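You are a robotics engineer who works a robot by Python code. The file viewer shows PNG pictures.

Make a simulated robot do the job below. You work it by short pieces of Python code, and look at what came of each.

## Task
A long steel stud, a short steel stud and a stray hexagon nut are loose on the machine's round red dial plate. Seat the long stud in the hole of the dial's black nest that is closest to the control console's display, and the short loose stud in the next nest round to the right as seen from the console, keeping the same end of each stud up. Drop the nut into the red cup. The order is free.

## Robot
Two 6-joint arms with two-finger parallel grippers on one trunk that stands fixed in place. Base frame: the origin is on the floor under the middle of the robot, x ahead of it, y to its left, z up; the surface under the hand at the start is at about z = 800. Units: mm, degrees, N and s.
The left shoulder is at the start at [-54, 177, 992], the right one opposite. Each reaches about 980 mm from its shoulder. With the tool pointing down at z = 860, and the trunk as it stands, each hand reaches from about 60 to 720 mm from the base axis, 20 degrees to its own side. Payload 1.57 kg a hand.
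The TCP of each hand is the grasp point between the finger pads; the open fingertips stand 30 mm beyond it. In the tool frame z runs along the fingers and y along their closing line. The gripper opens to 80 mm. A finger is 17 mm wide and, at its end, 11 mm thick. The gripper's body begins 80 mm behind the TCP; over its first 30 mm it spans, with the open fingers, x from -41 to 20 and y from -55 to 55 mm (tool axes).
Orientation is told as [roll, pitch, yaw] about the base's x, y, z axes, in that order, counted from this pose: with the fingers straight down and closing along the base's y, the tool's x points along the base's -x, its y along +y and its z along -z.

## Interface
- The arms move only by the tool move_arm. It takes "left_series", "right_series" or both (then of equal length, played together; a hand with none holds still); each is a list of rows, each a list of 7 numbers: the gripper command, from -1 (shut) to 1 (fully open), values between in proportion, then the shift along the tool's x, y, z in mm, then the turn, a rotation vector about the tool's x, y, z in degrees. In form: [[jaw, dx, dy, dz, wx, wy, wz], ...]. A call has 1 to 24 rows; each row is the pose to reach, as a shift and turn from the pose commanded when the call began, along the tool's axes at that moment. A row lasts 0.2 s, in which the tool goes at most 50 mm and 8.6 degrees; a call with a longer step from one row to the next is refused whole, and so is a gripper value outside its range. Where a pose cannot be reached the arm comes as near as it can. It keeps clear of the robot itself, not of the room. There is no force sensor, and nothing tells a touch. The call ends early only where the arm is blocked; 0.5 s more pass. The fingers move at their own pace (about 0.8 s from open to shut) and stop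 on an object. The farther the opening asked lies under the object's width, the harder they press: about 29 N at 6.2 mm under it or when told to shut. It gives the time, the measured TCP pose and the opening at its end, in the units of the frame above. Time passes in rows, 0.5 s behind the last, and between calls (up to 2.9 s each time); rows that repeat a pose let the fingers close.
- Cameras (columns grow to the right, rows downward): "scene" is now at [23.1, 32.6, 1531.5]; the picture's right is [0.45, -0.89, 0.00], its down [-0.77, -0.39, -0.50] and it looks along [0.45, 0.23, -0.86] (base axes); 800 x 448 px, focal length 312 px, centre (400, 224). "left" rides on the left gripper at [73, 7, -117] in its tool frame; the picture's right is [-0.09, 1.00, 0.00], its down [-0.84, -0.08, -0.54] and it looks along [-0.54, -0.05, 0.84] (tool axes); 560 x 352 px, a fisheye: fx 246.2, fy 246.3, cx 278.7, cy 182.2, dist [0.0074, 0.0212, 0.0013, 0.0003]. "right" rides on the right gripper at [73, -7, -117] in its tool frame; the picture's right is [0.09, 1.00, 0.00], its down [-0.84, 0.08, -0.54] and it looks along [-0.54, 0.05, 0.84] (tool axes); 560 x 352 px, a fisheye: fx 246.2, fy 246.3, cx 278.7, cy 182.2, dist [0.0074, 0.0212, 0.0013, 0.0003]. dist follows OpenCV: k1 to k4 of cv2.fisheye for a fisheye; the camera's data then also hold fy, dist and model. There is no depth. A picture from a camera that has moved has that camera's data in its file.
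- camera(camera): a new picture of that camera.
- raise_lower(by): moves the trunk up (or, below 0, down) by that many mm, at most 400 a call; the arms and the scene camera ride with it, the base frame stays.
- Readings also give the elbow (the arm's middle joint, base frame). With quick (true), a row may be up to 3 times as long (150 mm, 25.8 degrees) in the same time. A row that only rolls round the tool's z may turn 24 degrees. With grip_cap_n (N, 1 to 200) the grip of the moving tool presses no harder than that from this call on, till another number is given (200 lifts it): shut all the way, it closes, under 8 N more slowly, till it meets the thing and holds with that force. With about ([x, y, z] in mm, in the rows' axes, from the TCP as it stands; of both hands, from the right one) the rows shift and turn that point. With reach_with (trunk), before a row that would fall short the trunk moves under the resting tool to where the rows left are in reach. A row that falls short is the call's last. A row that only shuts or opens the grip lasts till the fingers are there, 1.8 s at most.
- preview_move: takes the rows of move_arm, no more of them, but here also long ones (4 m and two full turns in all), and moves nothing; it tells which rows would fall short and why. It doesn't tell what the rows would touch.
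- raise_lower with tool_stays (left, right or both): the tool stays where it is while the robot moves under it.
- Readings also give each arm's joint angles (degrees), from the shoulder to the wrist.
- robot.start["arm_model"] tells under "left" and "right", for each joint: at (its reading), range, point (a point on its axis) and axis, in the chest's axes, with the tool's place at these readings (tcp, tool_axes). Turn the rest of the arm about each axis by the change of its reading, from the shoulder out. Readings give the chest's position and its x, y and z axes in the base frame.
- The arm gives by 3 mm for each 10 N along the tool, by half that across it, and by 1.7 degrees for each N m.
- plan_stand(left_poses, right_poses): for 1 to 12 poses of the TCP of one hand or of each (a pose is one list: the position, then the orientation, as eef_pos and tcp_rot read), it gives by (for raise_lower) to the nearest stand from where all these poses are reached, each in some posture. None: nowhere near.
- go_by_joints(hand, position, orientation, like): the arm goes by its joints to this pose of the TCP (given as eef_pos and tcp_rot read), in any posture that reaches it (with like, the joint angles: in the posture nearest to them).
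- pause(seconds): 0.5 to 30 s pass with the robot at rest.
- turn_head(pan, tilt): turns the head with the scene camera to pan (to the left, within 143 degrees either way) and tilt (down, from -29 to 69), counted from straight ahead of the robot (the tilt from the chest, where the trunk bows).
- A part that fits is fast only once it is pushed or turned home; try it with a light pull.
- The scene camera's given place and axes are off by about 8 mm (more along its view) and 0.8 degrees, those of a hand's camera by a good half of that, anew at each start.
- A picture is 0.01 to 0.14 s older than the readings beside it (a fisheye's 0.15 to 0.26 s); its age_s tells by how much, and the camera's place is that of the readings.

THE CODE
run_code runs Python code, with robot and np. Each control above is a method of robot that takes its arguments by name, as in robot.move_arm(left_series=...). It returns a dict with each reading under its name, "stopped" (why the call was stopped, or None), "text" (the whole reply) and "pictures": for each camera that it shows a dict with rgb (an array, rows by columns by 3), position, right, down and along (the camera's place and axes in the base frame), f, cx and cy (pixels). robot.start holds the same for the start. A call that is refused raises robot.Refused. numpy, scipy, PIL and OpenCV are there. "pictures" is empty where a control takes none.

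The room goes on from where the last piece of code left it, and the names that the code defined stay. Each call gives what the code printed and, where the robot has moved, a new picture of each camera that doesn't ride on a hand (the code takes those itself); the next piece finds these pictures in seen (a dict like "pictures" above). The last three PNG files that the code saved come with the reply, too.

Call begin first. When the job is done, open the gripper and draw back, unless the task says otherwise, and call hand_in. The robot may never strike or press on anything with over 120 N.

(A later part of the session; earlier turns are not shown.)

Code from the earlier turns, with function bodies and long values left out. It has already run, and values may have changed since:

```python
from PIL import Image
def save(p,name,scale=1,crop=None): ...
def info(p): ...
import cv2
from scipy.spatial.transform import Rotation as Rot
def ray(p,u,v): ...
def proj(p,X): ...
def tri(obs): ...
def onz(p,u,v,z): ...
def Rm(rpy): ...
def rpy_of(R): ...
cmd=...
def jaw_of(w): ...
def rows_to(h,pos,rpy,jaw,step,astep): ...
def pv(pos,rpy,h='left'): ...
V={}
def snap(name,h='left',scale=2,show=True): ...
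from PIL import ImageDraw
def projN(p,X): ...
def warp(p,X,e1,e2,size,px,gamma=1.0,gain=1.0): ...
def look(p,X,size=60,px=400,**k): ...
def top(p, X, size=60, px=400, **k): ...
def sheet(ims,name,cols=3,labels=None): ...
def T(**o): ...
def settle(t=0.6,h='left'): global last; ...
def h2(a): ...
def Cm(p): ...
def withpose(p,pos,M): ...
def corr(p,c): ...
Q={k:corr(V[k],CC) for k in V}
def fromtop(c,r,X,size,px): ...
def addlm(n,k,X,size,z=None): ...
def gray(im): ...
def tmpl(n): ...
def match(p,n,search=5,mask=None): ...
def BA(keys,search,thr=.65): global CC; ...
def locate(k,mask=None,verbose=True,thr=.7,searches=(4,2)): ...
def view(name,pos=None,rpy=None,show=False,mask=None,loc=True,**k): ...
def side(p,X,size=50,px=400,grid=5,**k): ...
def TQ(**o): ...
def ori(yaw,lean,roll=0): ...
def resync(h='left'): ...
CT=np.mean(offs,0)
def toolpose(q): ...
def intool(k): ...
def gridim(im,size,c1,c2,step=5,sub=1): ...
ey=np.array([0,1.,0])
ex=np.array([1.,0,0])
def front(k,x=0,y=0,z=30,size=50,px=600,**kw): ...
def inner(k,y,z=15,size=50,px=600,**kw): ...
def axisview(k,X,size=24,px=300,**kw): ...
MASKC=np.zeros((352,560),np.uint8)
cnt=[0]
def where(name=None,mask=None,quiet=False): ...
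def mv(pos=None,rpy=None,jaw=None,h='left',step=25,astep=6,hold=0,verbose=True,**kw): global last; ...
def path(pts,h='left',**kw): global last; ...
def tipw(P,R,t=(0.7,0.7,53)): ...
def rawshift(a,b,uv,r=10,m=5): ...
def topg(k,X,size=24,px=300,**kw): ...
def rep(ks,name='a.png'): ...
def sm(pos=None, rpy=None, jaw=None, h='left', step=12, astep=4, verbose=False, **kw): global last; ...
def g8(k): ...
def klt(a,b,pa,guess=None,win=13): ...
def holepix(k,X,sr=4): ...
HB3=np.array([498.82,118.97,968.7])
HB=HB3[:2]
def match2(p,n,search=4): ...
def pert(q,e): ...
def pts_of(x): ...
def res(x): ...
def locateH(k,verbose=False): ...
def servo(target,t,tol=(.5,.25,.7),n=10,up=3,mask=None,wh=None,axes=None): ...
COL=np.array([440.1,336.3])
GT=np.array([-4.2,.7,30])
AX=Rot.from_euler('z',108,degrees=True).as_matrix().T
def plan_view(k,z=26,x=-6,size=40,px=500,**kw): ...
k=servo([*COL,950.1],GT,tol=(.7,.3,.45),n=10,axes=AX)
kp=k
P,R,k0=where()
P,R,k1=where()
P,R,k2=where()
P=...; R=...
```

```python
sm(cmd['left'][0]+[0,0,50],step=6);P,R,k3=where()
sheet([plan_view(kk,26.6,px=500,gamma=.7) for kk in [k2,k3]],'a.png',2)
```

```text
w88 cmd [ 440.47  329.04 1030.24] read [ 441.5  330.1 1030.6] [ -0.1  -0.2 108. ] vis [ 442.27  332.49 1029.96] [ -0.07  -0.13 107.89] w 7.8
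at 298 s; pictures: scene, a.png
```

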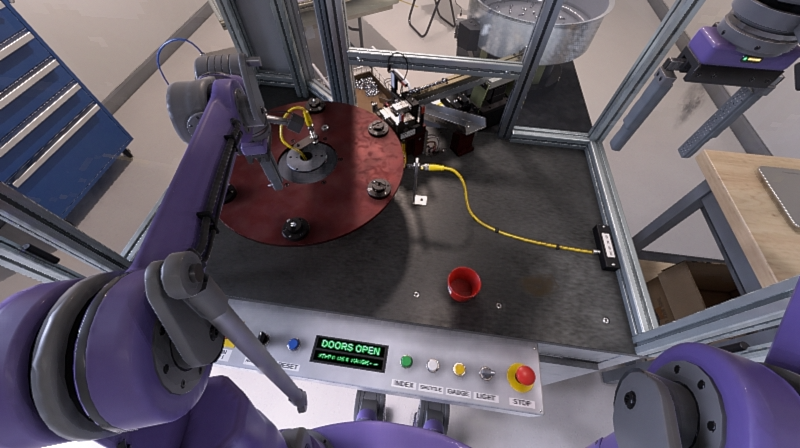

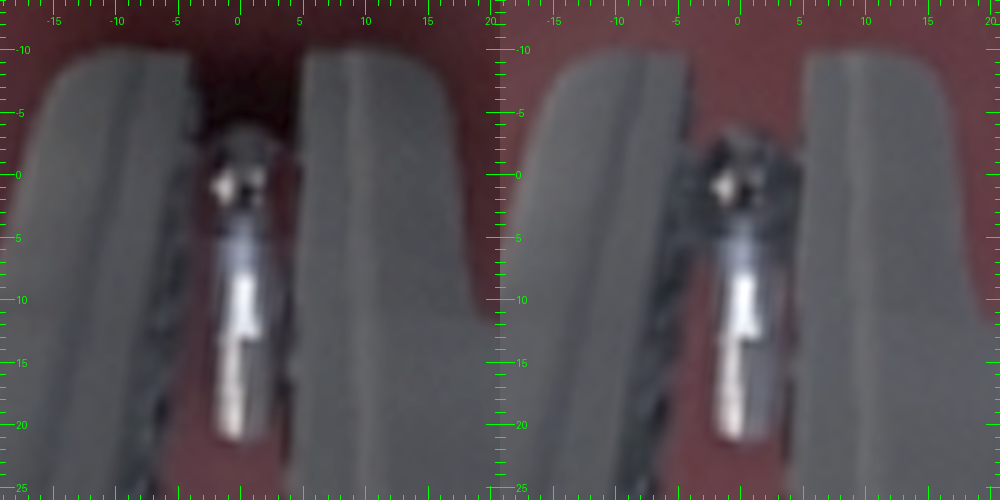

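```python
TS=np.array([-22.0,0.5,28.4])
sm([440,320,1080],[0,0,106])
sm([460,220,1085],[0,0,0],astep=5)
sm([480,130,1085],[0,0,-110],astep=5)
sm([486,100,1065],ori(-110,-45),astep=4)
OH=ori(-110,-83.7)
sm([488.5,91,1030],OH,astep=4,verbose=True)
def whereH(name=None,mask=None,quiet=False):
    cnt[0]+=1;name=name or 'w%d'%cnt[0]
    settle(0.5);p=snap(name,show=False);q=locateH(name,verbose=not quiet);Q[name]=q
    P,R=toolpose(q)
    if not quiet: print(name,'cmd',cmd['left'][0],'read',p['tcp'],p['rpy'],'vis',P,rpy_of(R),'w',p['w'])
    return P,R,name
P,R,k4=whereH();print('tip',P+R@TS,'axis',R@np.array([-17.2,.05,1.85])/17.3)
save(V[k4],'b.png',2)
sheet([plan_view(kk,26.6,px=500,gamma=.7) for kk in [k3,k4]],'a.png',2)
```

```text
left [490.9, 93.0, 1029.6] [1.2, 84.0, -108.5] w 7.8 err [ 2.4  2.  -0.4] J [-32.3, 30.3, 0.0, 122.3, -86.6, 102.0, -81.5]
w89 i3 103 [-0.03  0.02 -0.09  1.08  0.01  0.33] 0.08757465399371256
w89 cmd [ 488.5   91.  1030. ] read [ 490.9   93.3 1029.6] [   1.3   83.8 -108.5] vis [ 490.59   93.09 1029.44] [   1.11   83.81 -108.57] w 7.8
tip [ 499.82  117.26 1004.51] axis [ 0. -0. -1.]
at 319 s; pictures: scene, b.png, a.png
```

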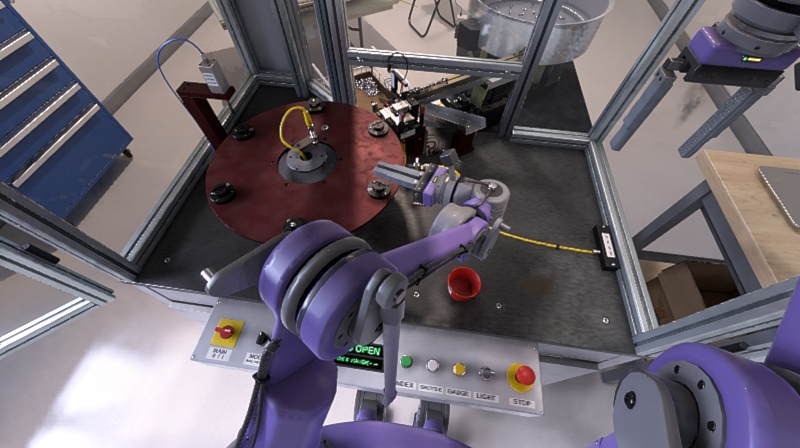

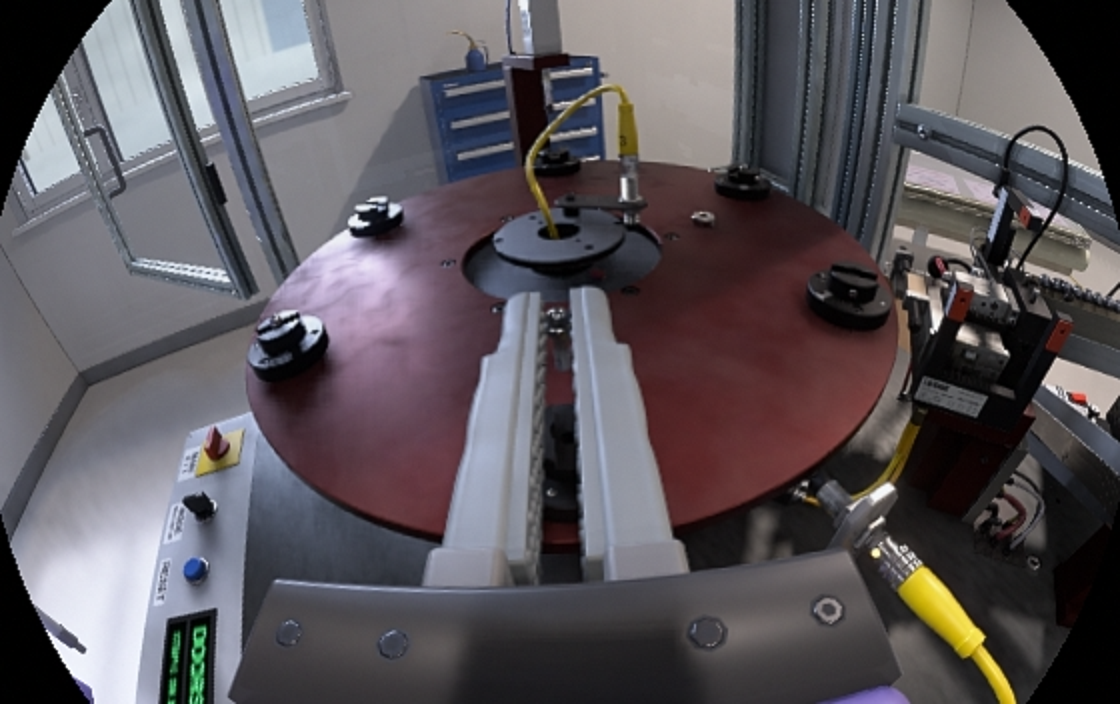

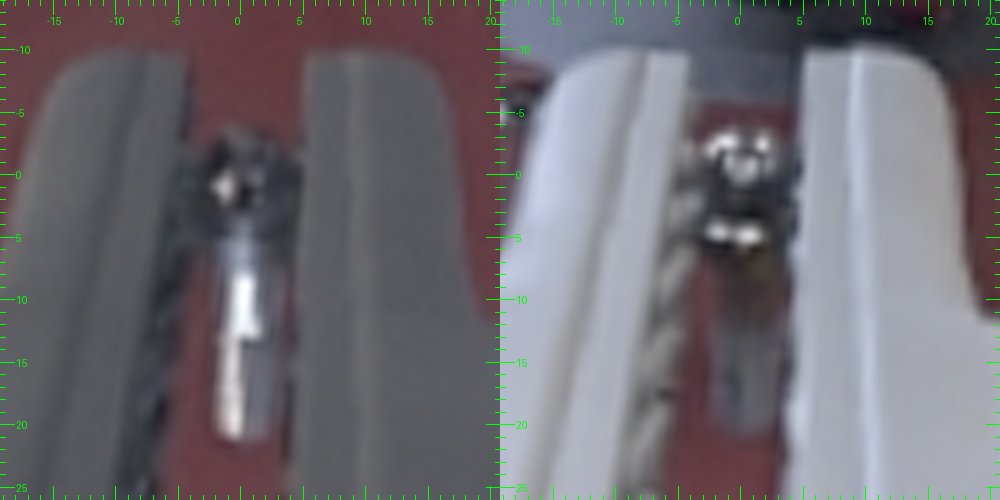

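```python
AH=Rot.from_euler('z',70,degrees=True).as_matrix().T
k=servo([*HB,979],TS,tol=(.8,.8,1.2),n=4,wh=whereH,axes=AH)
sm(cmd['left'][0]+[0,0,-8],step=2)
k=servo([*HB,970.6],TS,tol=(.35,.3,.9),n=10,wh=whereH,axes=AH,up=2.5)
def repH(ks,name='a.png'):
    ims=[]
    for kk in ks:
        im=plan_view(kk,28.4,x=-15,size=30,px=400,gamma=.45,gain=1.4)
        P,R=toolpose(Q[kk]);a=np.arange(0,6.28,.2);ring=(HB3+3.25*np.c_[np.cos(a),np.sin(a),0*a]-P)@R
        ring=CT+(ring-CT)*((28.4-CT[2])/(ring[:,2]-CT[2]))[:,None]
        I=Image.fromarray(im);d=ImageDraw.Draw(I)
        for q in ring: d.point((199.5+(q[1]-.7)*400/30,199.5+(-q[0]-15)*400/30),fill=(255,255,0))
        ims.append(np.array(I))
    sheet(ims,name,len(ks))
repH([k4,k])
```

```text
w90 at [ 499.81  117.25 1004.57] err [-1.28 -1.51 25.57] [   1.13   83.81 -108.55]
w91 at [499.3  118.21 978.93] err [-0.55 -0.71 -0.07] [   1.09   83.81 -108.56]
w92 at [499.31 118.59 971.52] err [-0.19 -0.59  0.92] [   1.3    83.8  -108.38]
w93 at [498.12 119.55 970.51] err [ 0.3   0.86 -0.09] [   1.3    83.8  -108.38]
w94 at [498.05 119.59 970.6 ] err [ 0.32  0.93 -0.  ] [   1.31   83.8  -108.37]
w95 at [498.91 118.94 970.44] err [ 0.   -0.09 -0.16] [   1.3    83.8  -108.38]
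at 329 s; pictures: scene, a.png
```

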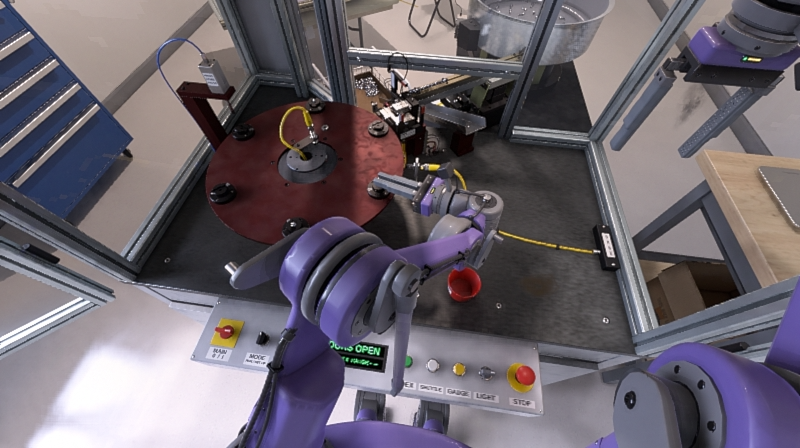

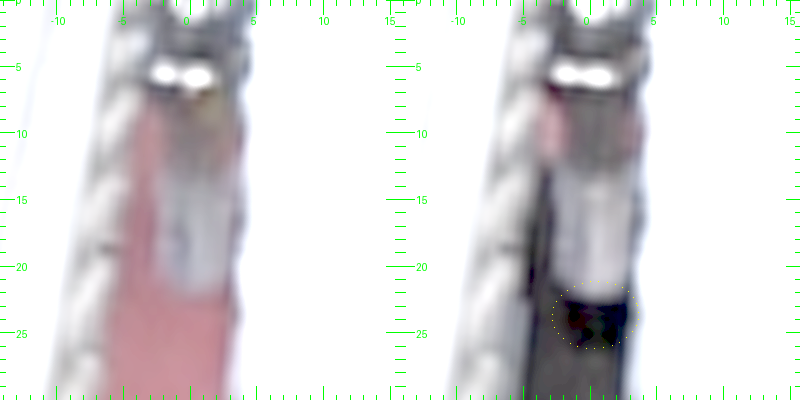

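```python
def down(dz,lat=(0,0)):
    c0=cmd['left'][0].copy();t=c0+[0,0,-dz]+AH.T@np.array([*lat,0])
    path([c0+(t-c0)*f for f in [.25,.5,.75,1,1]])
    P,R,kk=whereH(quiet=True);print(kk,'tip err',AH@(P+R@TS-HB3),'bias',AH@(P-t),rpy_of(R),V[kk]['w']);return kk
P,R=toolpose(Q[k]);print('bias',AH@(P-cmd['left'][0]))
ka=down(2);kb=down(2)
repH([k,ka,kb])
```

```text
bias [ 2.75 -1.17 -0.18]
w96 tip err [ 0.05 -0.07 -0.35] bias [ 2.79 -1.15 -0.27] [   1.28   83.81 -108.39] 7.8
w97 tip err [-0.77  0.77 -0.81] bias [ 1.87 -0.32  1.16] [   1.27   84.05 -108.38] 7.8
at 332 s; pictures: scene, a.png
```

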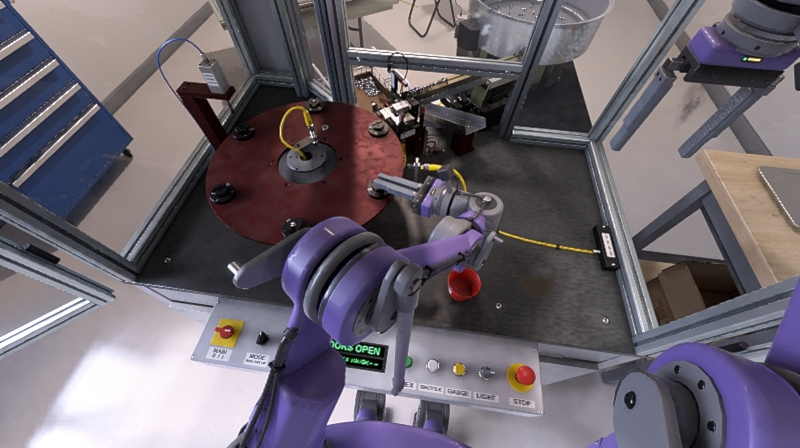

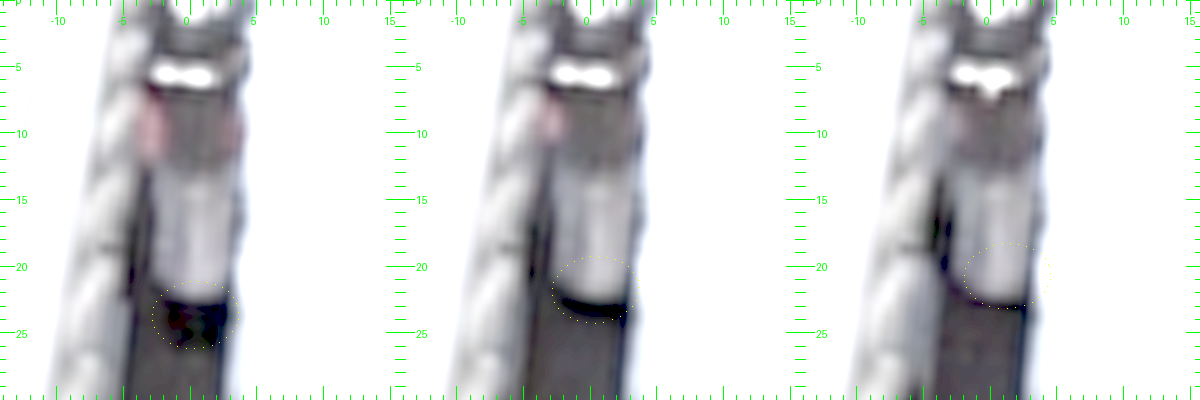

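```python
kc=down(0,(.6,-.6))
repH([kb,kc])
```

```text
w98 tip err [ 0.77 -0.62 -1.87] bias [ 2.94 -1.13  0.24] [   1.01   83.74 -108.63] 7.8
at 334 s; pictures: scene, a.png
```

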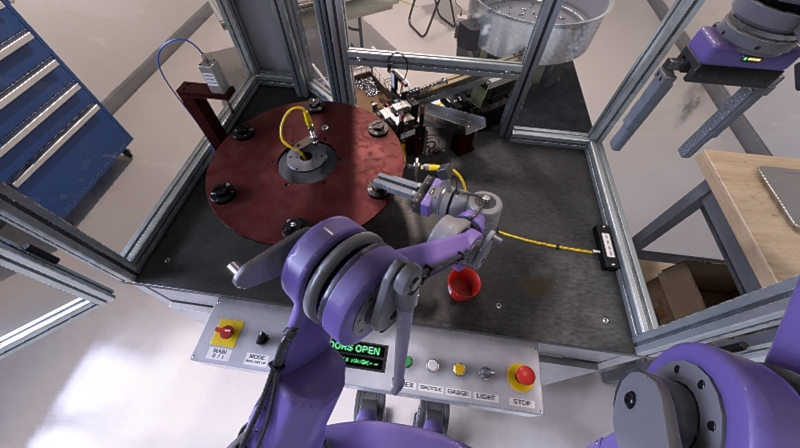

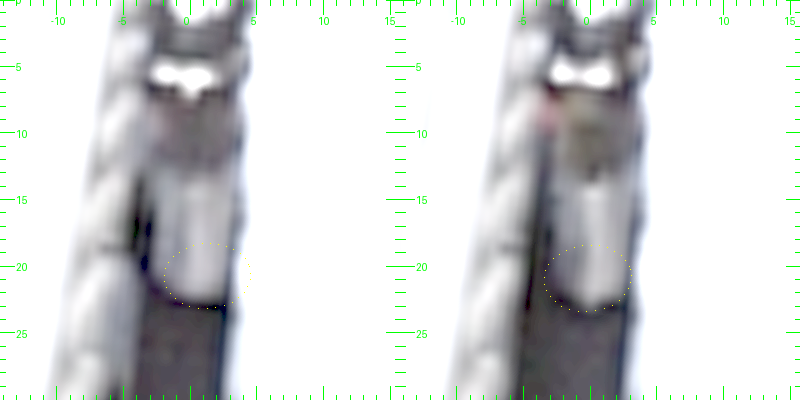

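```python
kd=down(2,(-.3,.3))
P,R=toolpose(Q[kd])
if P[2]-cmd['left'][0][2]<1.2:
    ke=down(2.3)
    P,R=toolpose(Q[ke])
    if P[2]-cmd['left'][0][2]<1.2: kf=down(2.2)
    else: kf=ke
else: ke=kf=kd
repH([kd,ke,kf])
```

```text
w99 tip err [ 0.75 -0.64 -4.19] bias [ 3.19 -1.42 -0.11] [   1.27   83.81 -108.41] 7.8
w100 tip err [ 0.13  0.32 -7.6 ] bias [ 2.58 -0.45 -1.21] [   1.39   83.78 -108.29] 7.8
w101 tip err [-0.43 -0.16 -8.08] bias [ 1.92 -0.94  0.42] [   1.16   84.   -108.52] 7.8
at 339 s; pictures: scene, a.png
```

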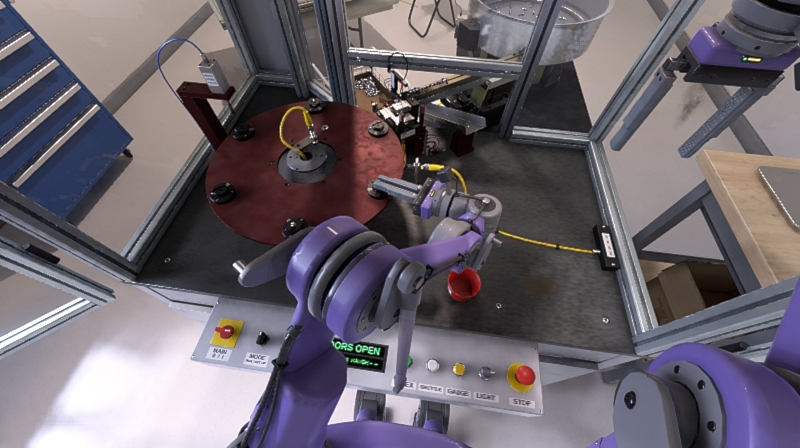

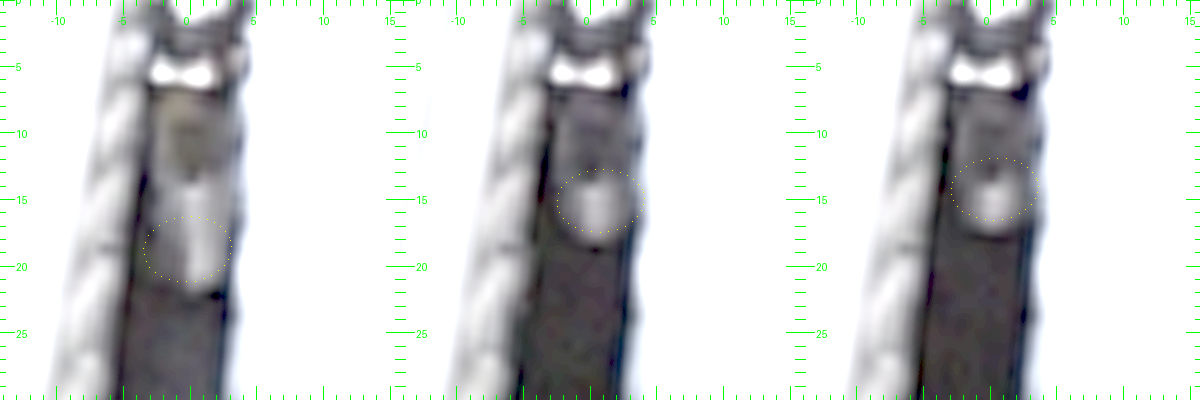

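```python
mv(jaw=jaw_of(20),hold=2,verbose=False)
P,R,kg=whereH()
sm(cmd['left'][0]+[0,0,20],step=4)
mv(jaw=1,grip_cap_n=200,verbose=False)
P,R,kh=whereH()
sheet([side(Q[kk],[*HB,970],50,500,gamma=.5) for kk in [kg,kh]],'a.png',2)
save(V[kh],'b.png',2)
```

```text
w102 i5 108 [-0.07 -0.02 -0.06  0.93 -0.17  0.13] 0.05493546121812187
w102 cmd [488.02  92.78 985.05] read [489.9  94.1 986.1] [   0.9   84.4 -108.9] vis [489.96  93.86 985.38] [   0.91   84.25 -108.91] w 19.5
w103 i4 110 [-0.04 -0.04 -0.03  0.43 -0.43  0.56] 0.056913921189078565
w103 cmd [ 488.02   92.78 1005.05] read [ 488.6   96.2 1004.5] [   1.    83.8 -108.4] vis [ 489.56   95.84 1004.33] [   0.97   84.   -108.68] w 79.6
at 344 s; pictures: scene, a.png, b.png
```

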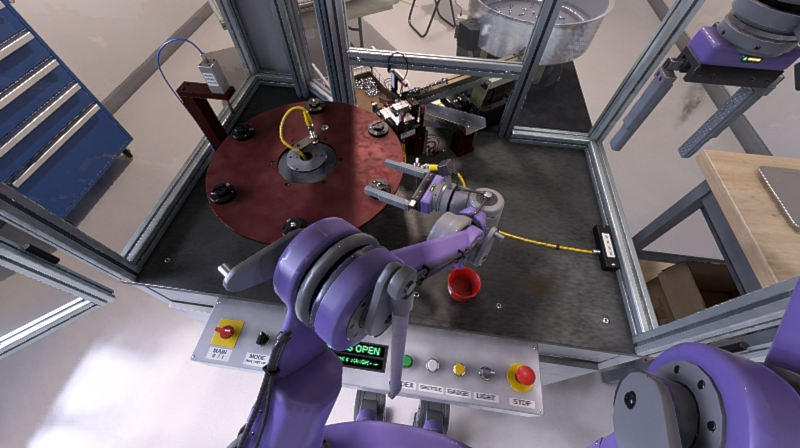

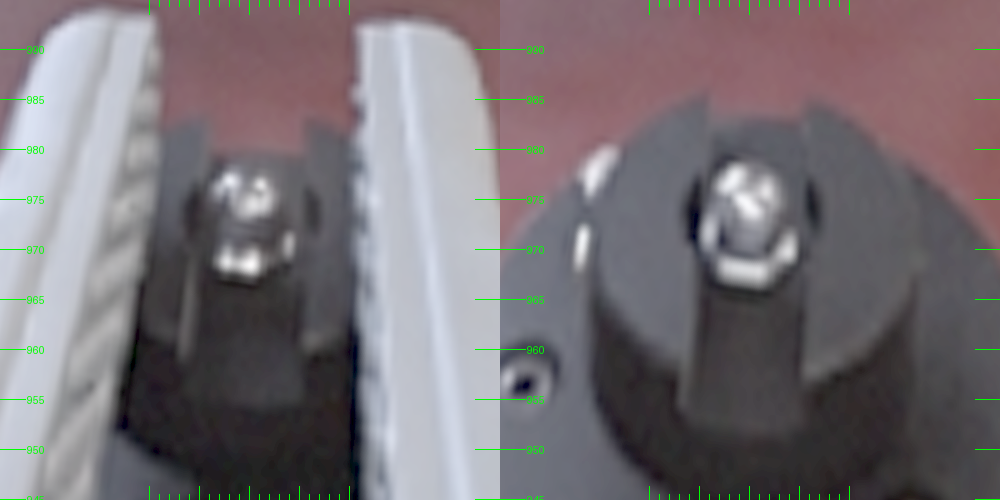

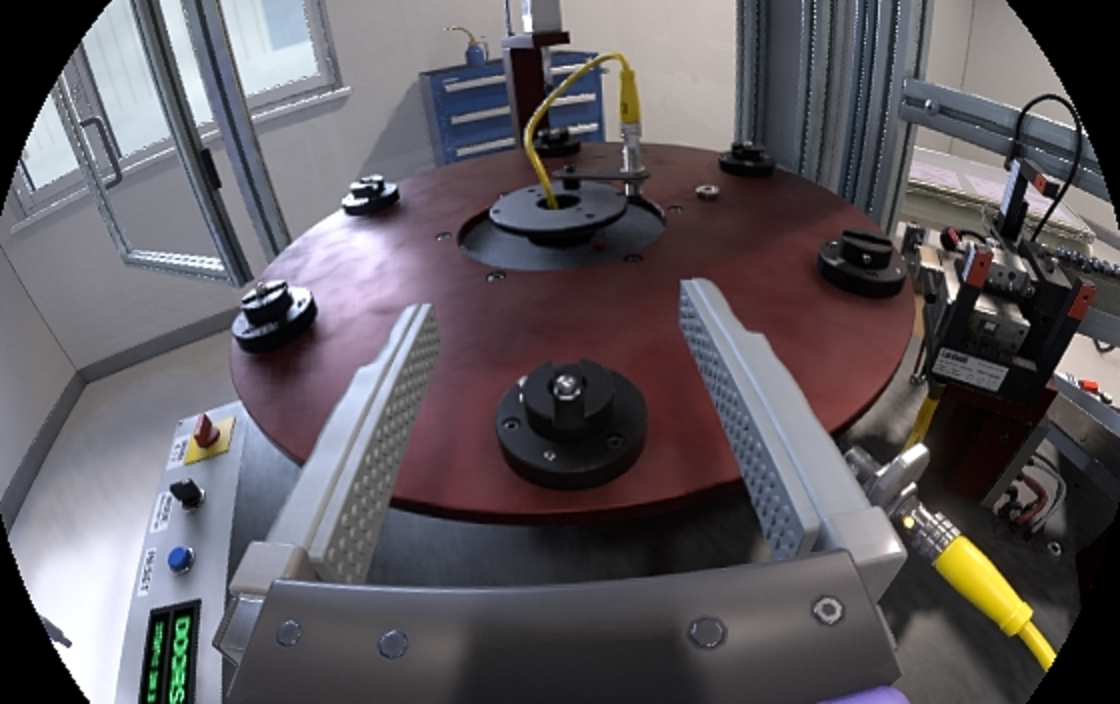

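```python
sm([488.5,91.5,1045],step=8)
sm([485,100,1085],ori(-110,-45),astep=5)
sm([480,120,1095],[0,0,-110],astep=5)
sm([500,160,1095],[0,0,20],astep=6,verbose=True)
r=robot.raise_lower(by=50);last=r;print(r['text'])
resync('left');resync('right')
for yaw in [20,30,45]:
    for lean in [0,5,10]:
        o=ori(yaw,lean)
        print(yaw,lean,[pv(np.array([693.5,305,z])-30*Rm(o)[:,2],o).replace('left hand would fall short: row 1 (row 1: ','')[:55] for z in [951,980,1010]])
for uv in [(270,582),(850,548),(230,700),(900,680)]:
    o,d=ray(intool('f2'),*h2(uv));print(o+d*(20-o[0])/d[0])
```

```text
left [501.7, 163.0, 1095.8] [0.2, -0.2, 20.1] w 79.6 err [1.7 3.  0.8] J [-1.7, 16.0, 0.0, 77.4, -0.6, 81.7, 21.9]
clock: 358.0
left_eef_pos: [499.3, 162.3, 1144.0]
left_tcp_rot: [0.2, -0.4, 20.0]
left_gripper_width: 79.6
left_joint angles: [-1.8, 13.4, 0.0, 86.0, -0.5, 85.5, 21.9]
left_elbow: [84.0, 176.6, 1375.6]
right_eef_pos: [397.4, -289.9, 1309.1]
right_tcp_rot: [0.0, -0.1, 0.0]
right_gripper_width: 80.1
right_joint angles: [16.4, 5.6, 0.0, 57.2, 1.2, 85.9, -16.4]
right_elbow: [35.4, -187.9, 1381.8]
trunk travel left (down, up): [-325.0, 3.0]
chest position: [-51.8, 0.1, 1048.1]
chest axes: [[0.9974, 0.0, -0.0726], [0.0, 1.0, -0.0001], [0.0726, 0.0, 0.9974]]
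head pan, tilt: [7.9, 58.1]
20 0 ['every row is in reach', 'every row is in reach', 'the arm is stretched; short by 7.0 mm and 0.0 degrees; ']
20 5 ['every row is in reach', 'every row is in reach', 'every row is in reach']
20 10 ['every row is in reach', 'every row is in reach', 'every row is in reach']
30 0 ['every row is in reach', 'every row is in reach', 'the arm is stretched; short by 6.0 mm and 0.0 degrees; ']
30 5 ['every row is in reach', 'every row is in reach', 'every row is in reach']
30 10 ['every row is in reach', 'every row is in reach', 'every row is in reach']
45 0 ['every row is in reach', 'every row is in reach', 'the arm is stretched; short by 7.0 mm and 1.0 degrees; ']
45 5 ['every row is in reach', 'every row is in reach', 'every row is in reach']
45 10 ['every row is in reach', 'every row is in reach', 'every row is in reach']
[ 20.   -38.74 -82.6 ]
[ 20.    40.61 -82.09]
[  20.    -37.73 -100.82]
[  20.     39.65 -101.02]
at 358 s; pictures: scene
```

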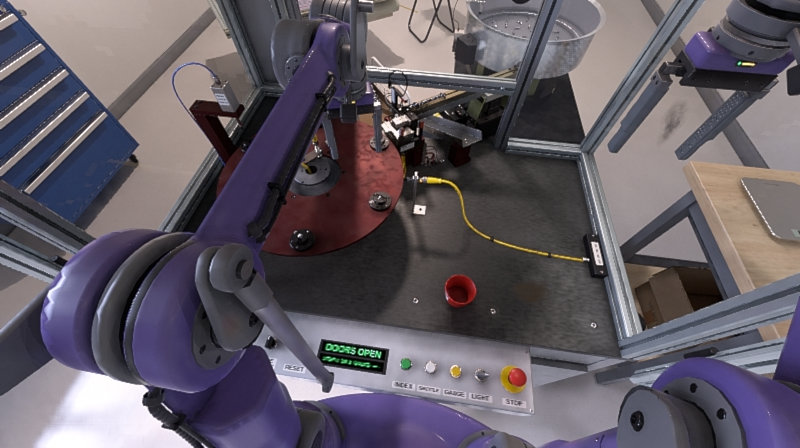

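```python
print(pv([675,250,1025],[0,0,50]))
sm([610,200,1070],[0,0,50],jaw=jaw_of(36),verbose=True)
sm([672,250,1025],verbose=True)
MH=cv2.dilate(MASKC,np.ones((3,25),np.uint8))
view('n0',show=True,mask=MH)
print(toolpose(Q['n0'])[0])
print(TQ(i4=h2((701,196)),i1=h2((702,31)),c1=(475,197),c5=(112,227),h1=h2((73,106))))
sheet([gridim(top(Q[kk],[693.5,305,957],40,400,gamma=.7),40,0,0) for kk in ['n0','i1','h1']],'a.png',3)
```

```text
every row is in reach
left [611.0, 199.1, 1069.8] [0.0, 0.4, 50.2] w 36.6 err [ 1.  -0.9 -0.2] J [2.2, 35.2, 0.0, 88.0, 0.4, 86.2, 48.0]
left [673.6, 249.7, 1024.7] [0.0, 0.4, 50.2] w 36.6 err [ 1.6 -0.3 -0.3] J [6.3, 51.6, 0.0, 83.3, 0.7, 86.2, 43.9]
n0 [ 673.5  249.6 1024.7] [ 0.   0.4 50.2] w 36.6 [6.3, 51.6, 0.0, 83.3, 0.7, 86.2, 43.9]
n0 n 3 corr [-0.06 -0.06 -0.07  2.11 -0.14 -0.46] med 0.09
[ 676.24  250.72 1025.35]
(array([690.64, 304.8 , 956.52]), [1.68, 1.21, 0.34, 0.69, 0.48])
at 364 s; pictures: scene, n0.png, a.png
```

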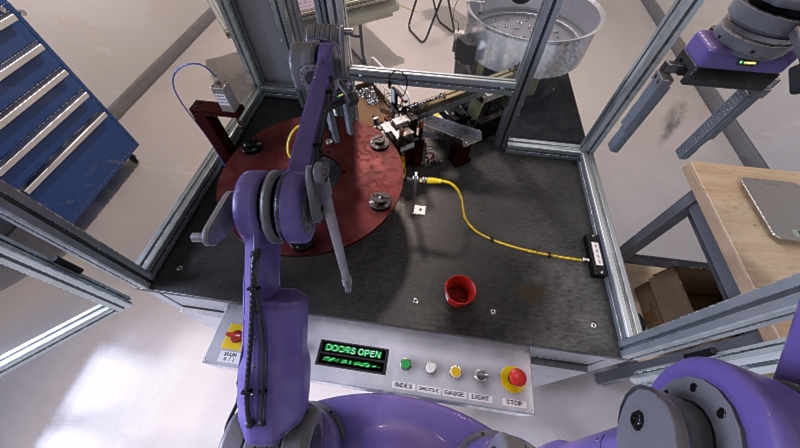

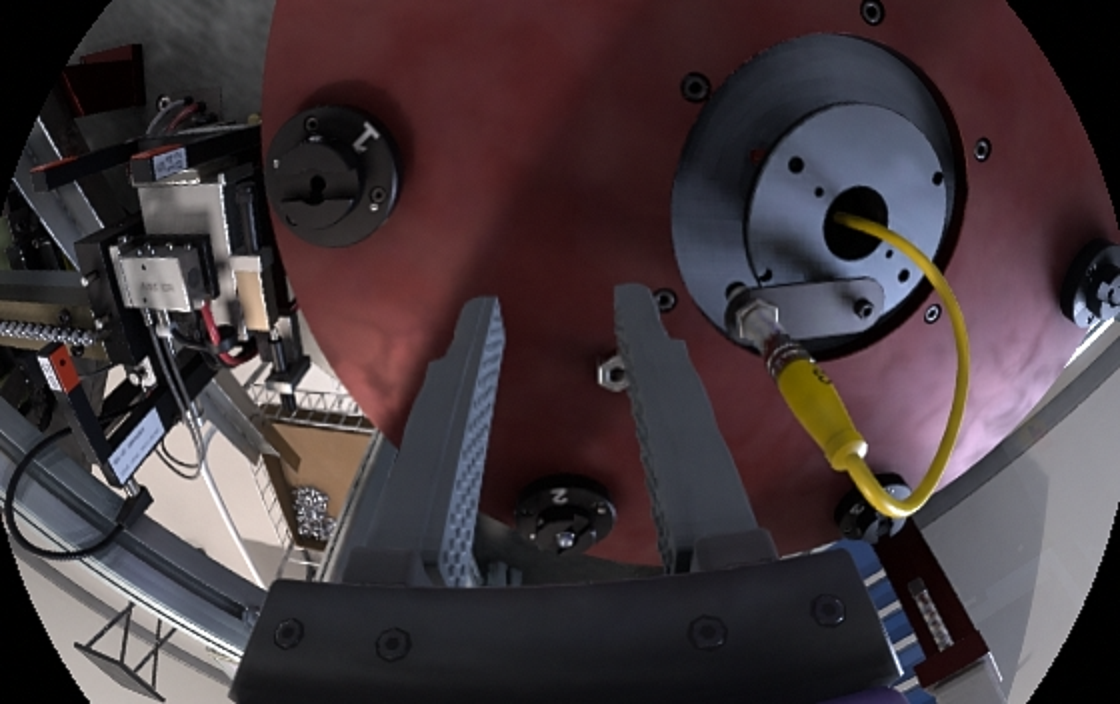

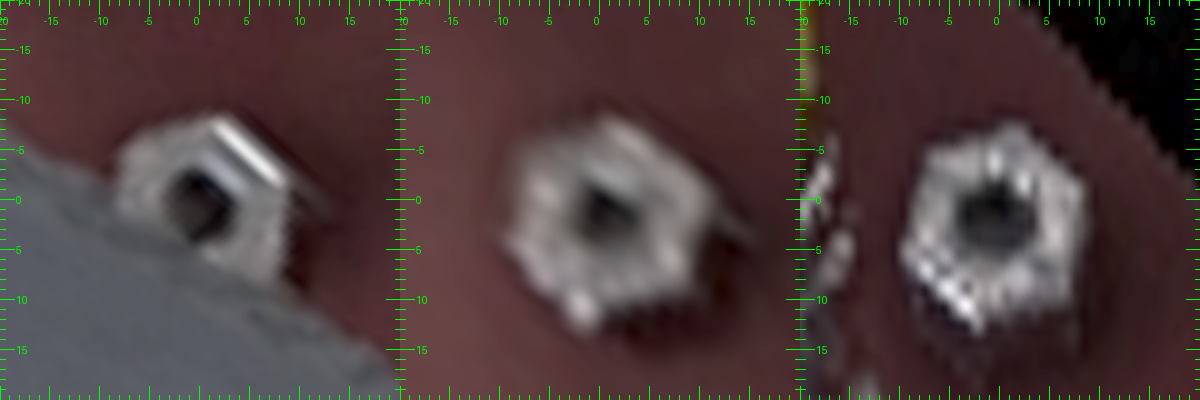

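```python
st=TQ(n0=h2((848,452)),i4=h2((624,74)),d1=h2((608,464)));print(st)
ct=TQ(n0=h2((880,505)),i4=h2((612,63)),d1=h2((618,477)));print(ct)
Rn=Rm([0,0,50]);Pn=np.array([692.8,304,980.5])
print('in tool at grasp',Rn.T@(st[0]-Pn),Rn.T@(ct[0]-Pn))
sm([688.5,303.5,1010],step=8,verbose=True)
view('n1',show=True,mask=MH)
print(toolpose(Q['n1'])[0])
X=onz(Q['n1'],279,150,957)
sheet([gridim(top(Q['n1'],[692.3,305.1,957],40,500,gamma=.7),40,0,0)],'a.png',1)
```

```text
(array([ 628.47,  315.18, 1054.93]), [0.86, 2.29, 1.69])
(array([ 627.52,  325.16, 1065.44]), [2.46, 2.13, 2.73])
in tool at grasp [ 32.79  56.47 -74.43] [ 25.75  63.61 -84.94]
left [690.8, 304.1, 1009.8] [0.0, 0.4, 50.2] w 36.6 err [ 2.3  0.6 -0.2] J [10.4, 61.0, 0.0, 77.1, 1.0, 86.2, 39.7]
n1 [ 690.7  304.  1010. ] [ 0.   0.4 50.2] w 36.6 [10.4, 61.0, 0.0, 77.1, 0.9, 86.2, 39.7]
n1 n 2 corr [-0.04 -0.03 -0.06  2.89 -0.27 -0.02] med 0.25
[ 693.34  304.69 1010.93]
at 367 s; pictures: scene, n1.png, a.png
```

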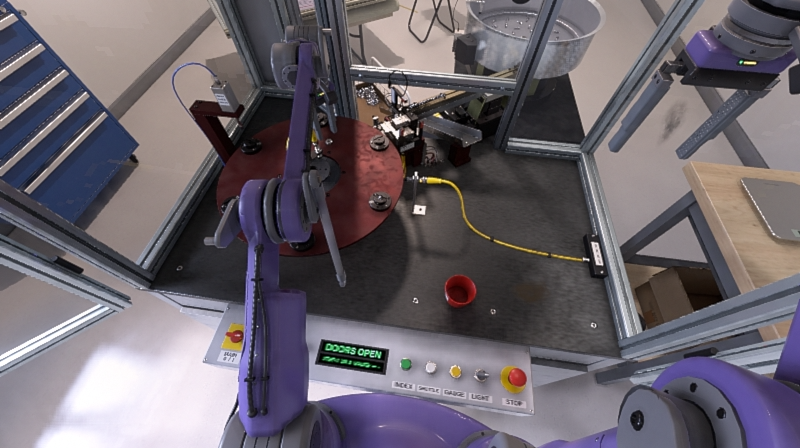

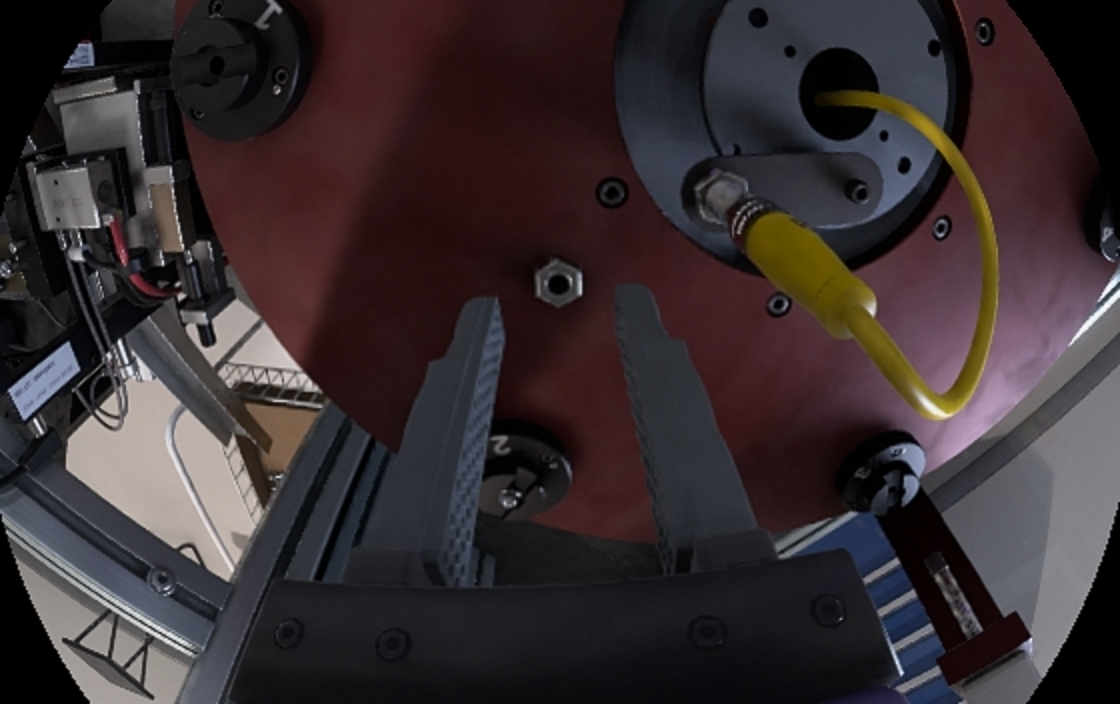

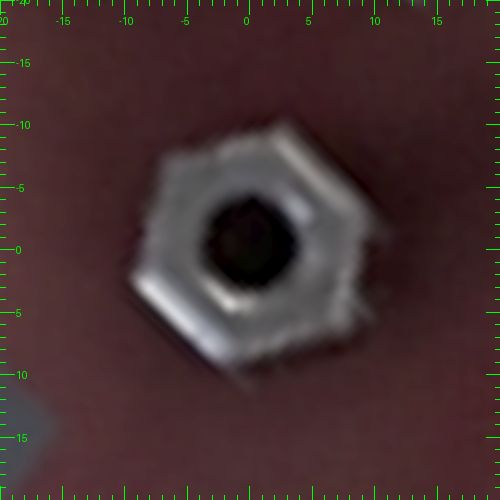

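```python
sm(cmd['left'][0]+[0,0,-27],step=4,verbose=True)
view('n2',show=True,mask=MH);P,R=toolpose(Q['n2']);print(P,'nut top in tool',R.T@(np.array([692.5,305,957])-P))
sheet([plan_view('n2',float((R.T@(np.array([692.5,305,957])-P))[2]),x=0,size=50,gamma=.7)],'a.png',1)
```

```text
left [690.3, 303.5, 984.1] [0.0, 0.4, 50.2] w 36.6 err [1.8 0.  1.1] J [10.4, 59.5, 0.0, 83.5, 0.9, 86.2, 39.8]
n2 [690.3 303.5 984.1] [ 0.   0.4 50.2] w 36.6 [10.4, 59.5, 0.0, 83.5, 0.9, 86.2, 39.8]
n2 n 2 corr [-0.05 -0.02 -0.12  2.22  0.09 -0.87] med 0.33
[693.48 303.73 984.55] nut top in tool [-0.51  1.6  27.55]
at 370 s; pictures: scene, n2.png, a.png
```

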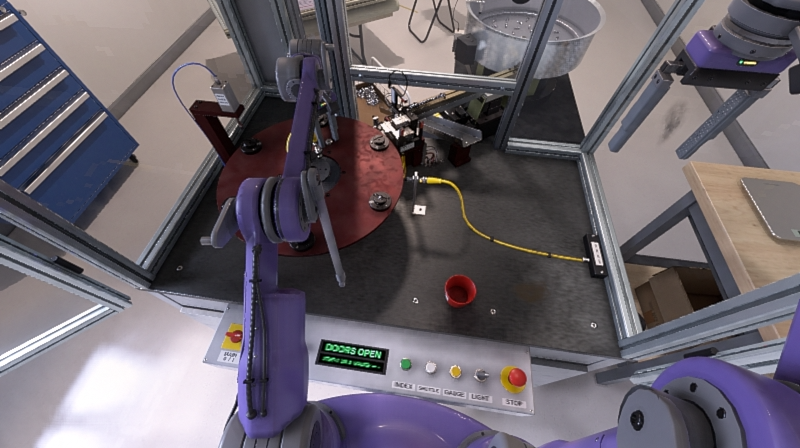

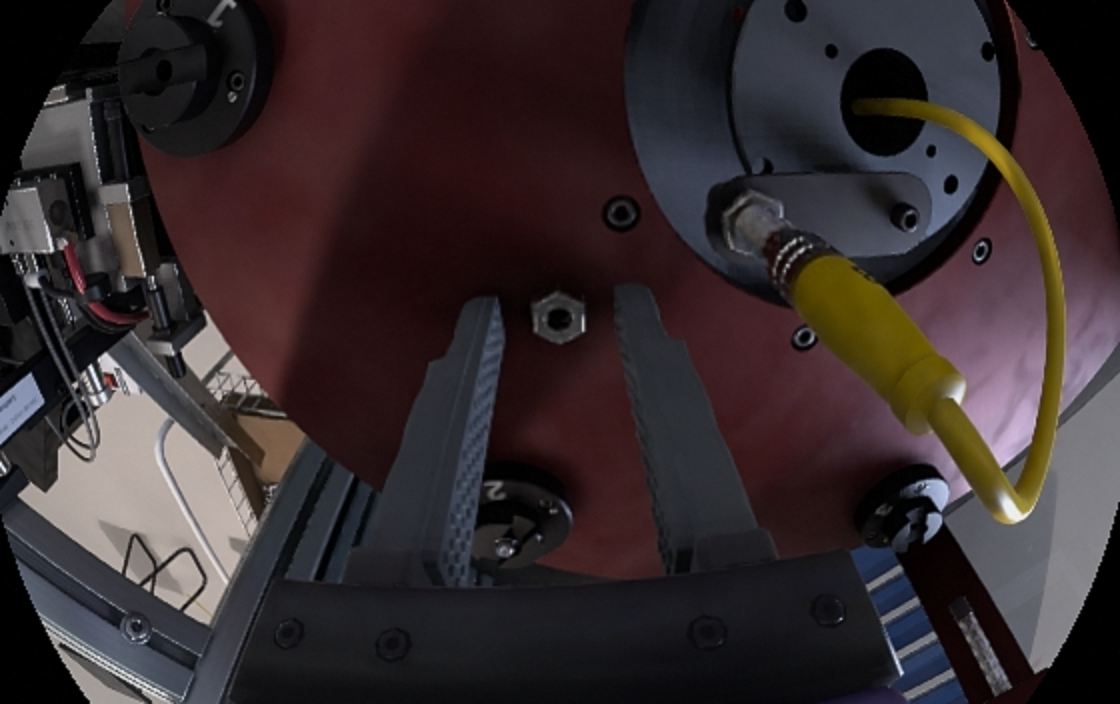

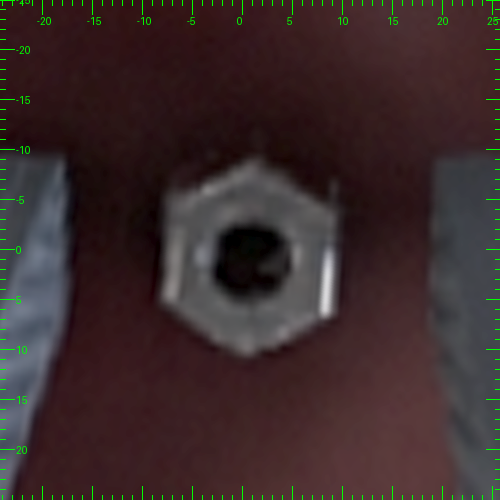

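```python
sm(cmd['left'][0]+[0,0,-3.7],step=2,verbose=True)
mv(jaw=jaw_of(24),verbose=False)
mv(jaw=-1,grip_cap_n=18,hold=2)
sm(cmd['left'][0]+[0,0,32],step=5,verbose=True)
view('n3',show=True,loc=False)
```

```text
left [689.9, 304.5, 980.3] [0.1, 0.4, 50.2] w 36.5 err [1.4 1.  1. ] J [10.4, 59.1, 0.0, 84.6, 1.0, 86.2, 39.8]
left [689.9, 304.4, 980.3] [0.0, 0.0, 50.3] w 18.6 err [1.4 0.9 1. ] J [10.3, 58.8, 0.0, 84.9, 0.8, 86.0, 39.8]
left [689.9, 302.6, 1011.3] [0.0, 0.1, 50.3] w 18.6 err [ 1.4 -0.9  0. ] J [10.4, 59.7, 0.0, 78.3, 0.9, 86.0, 39.8]
n3 [ 689.9  302.6 1011.3] [ 0.   0.1 50.3] w 18.6 [10.4, 59.7, 0.0, 78.2, 0.9, 86.0, 39.8]
at 376 s; pictures: scene, n3.png
```

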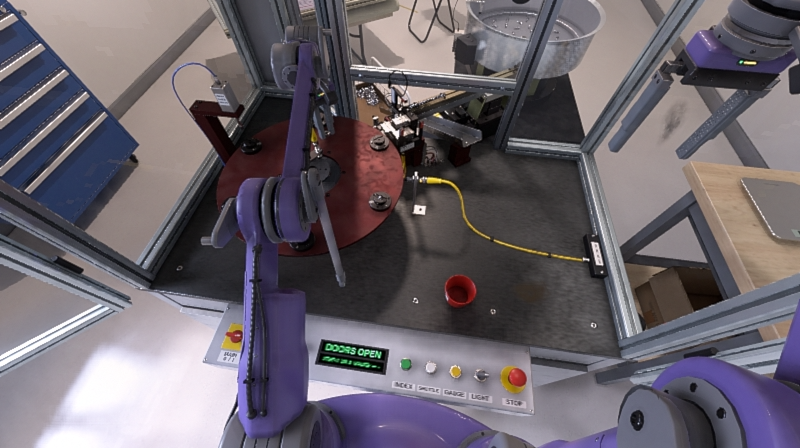

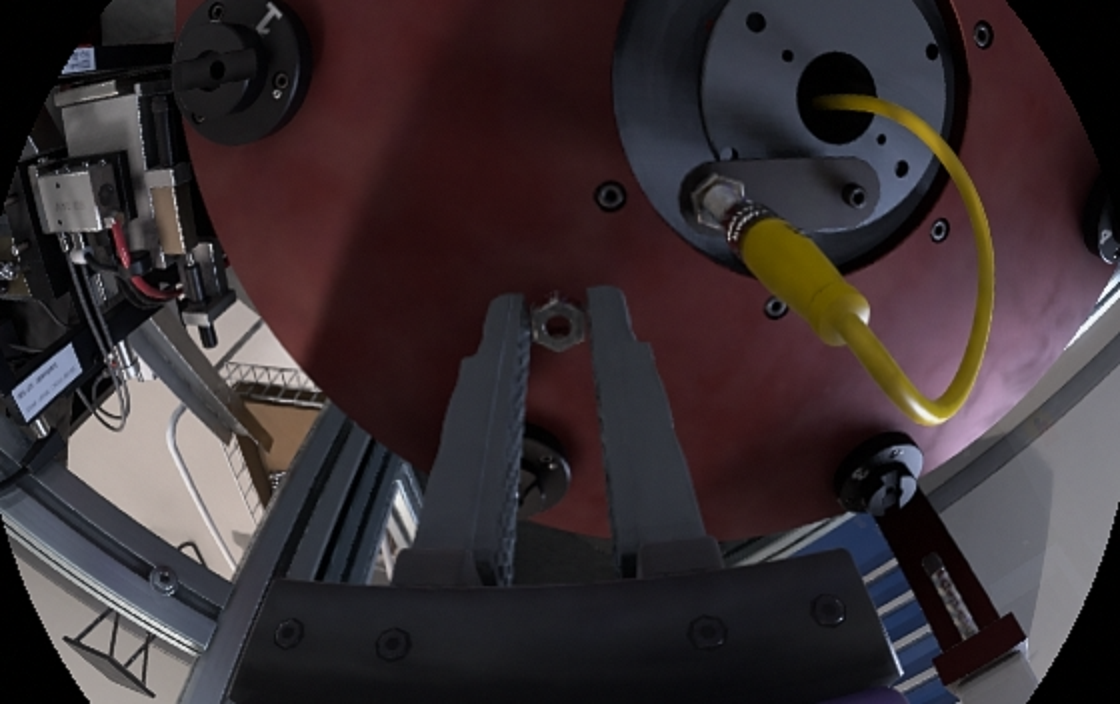

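```python
sm([672,250,1025],step=8)
sm([600,190,1070])
sm([470,40,1060],[0,0,0],astep=5)
print(pv([338,-103,990],[0,0,0]));print(pv([338,-103,880],[0,0,0]))
sm([380,-30,1010],verbose=True)
view('m0',show=True,mask=MH)
```

```text
every row is in reach
every row is in reach
left [379.9, -30.2, 1012.3] [-0.5, 0.0, 0.3] w 18.6 err [-0.1 -0.2  2.3] J [-28.0, 7.8, 0.0, 113.1, -1.6, 86.1, 28.3]
m0 [ 380.   -30.1 1012.4] [-0.5  0.   0.3] w 18.6 [-27.9, 7.8, 0.0, 113.0, -1.6, 86.1, 28.3]
m0 n 3 corr [-0.23 -0.07 -0.06  1.14 -1.75  0.4 ] med 0.28
at 388 s; pictures: scene, m0.png
```

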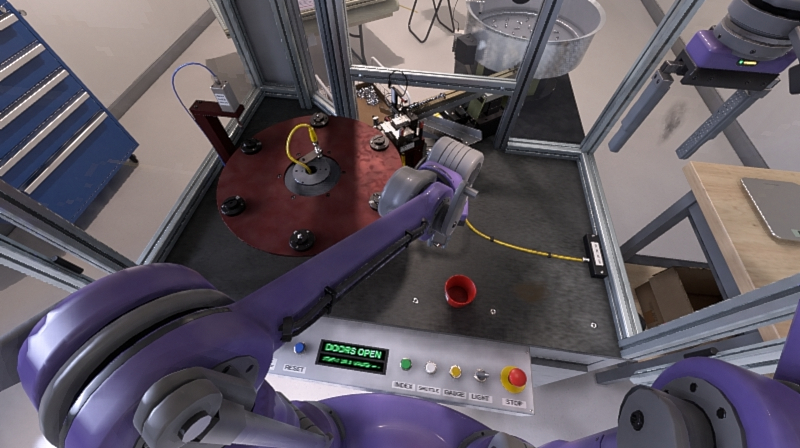

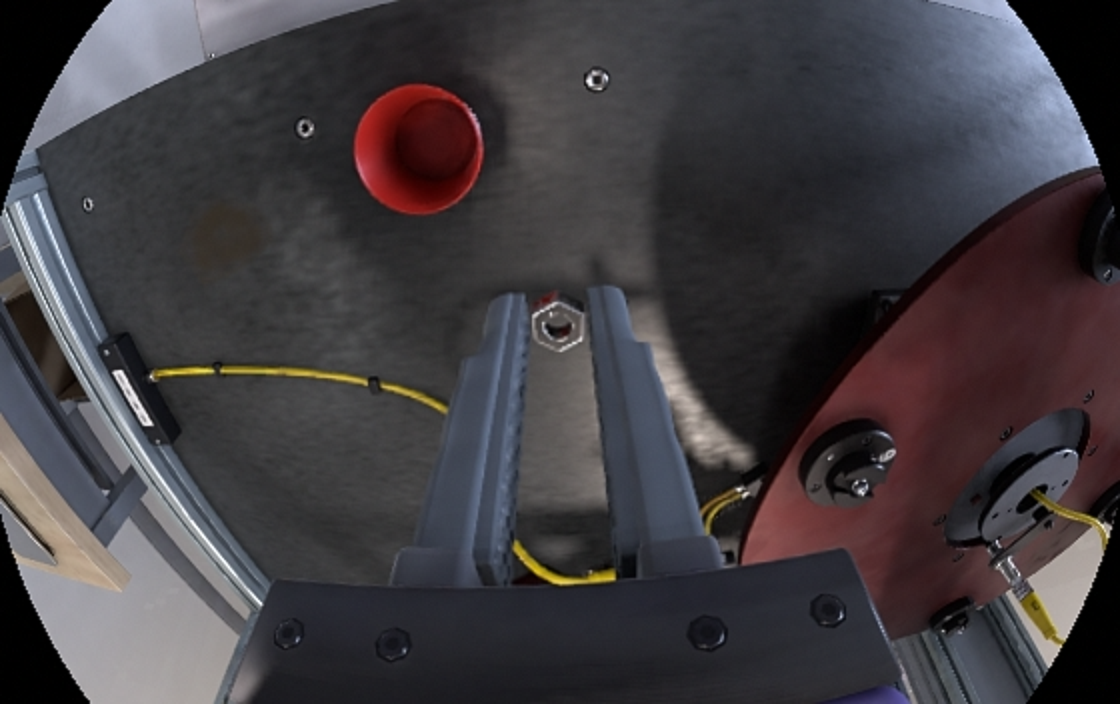

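```python
sm([338,-103,960],verbose=True)
view('m1',show=True,mask=MH)
b=onz(Q['m0'],*h2((437,140)),799);print('bottom',b)
for z in [850,860,870,880]:
    pts=[onz(Q['m0'],*h2(u),z) for u in [(355,150),(484,148),(418,84),(420,214)]]
    print(z,np.mean(pts,0),np.linalg.norm(pts[0]-pts[1]),np.linalg.norm(pts[2]-pts[3]))
sheet([gridim(top(Q[kk],[338,-103,866],110,400),110,0,0,step=10,sub=5) for kk in ['m0','m1','v3']],'a.png',3)
```

```text
left [340.6, -103.9, 962.8] [-0.5, 0.0, 0.3] w 18.6 err [ 2.6 -0.9  2.8] J [-38.5, 13.6, 0.0, 122.6, -2.3, 86.4, 38.8]
m1 [ 340.8 -103.8  962.8] [-0.5  0.   0.3] w 18.6 [-38.4, 13.6, 0.0, 122.6, -2.3, 86.4, 38.8]
m1 n 1 corr [-0.14  0.02 -0.02 -0.26 -1.86  0.25] med 0.06
bottom [ 337.75 -107.56  799.  ]
850 [ 336.54 -106.19  850.  ] 76.25023829610907 75.992021199925
860 [ 335.51 -103.16  860.  ] 73.49223853454185 73.24336124772267
870 [ 334.48 -100.13  870.  ] 70.73423877297469 70.4947012955203
880 [333.45 -97.1  880.  ] 67.97623901140749 67.74604134331797
at 391 s; pictures: scene, m1.png, a.png
```

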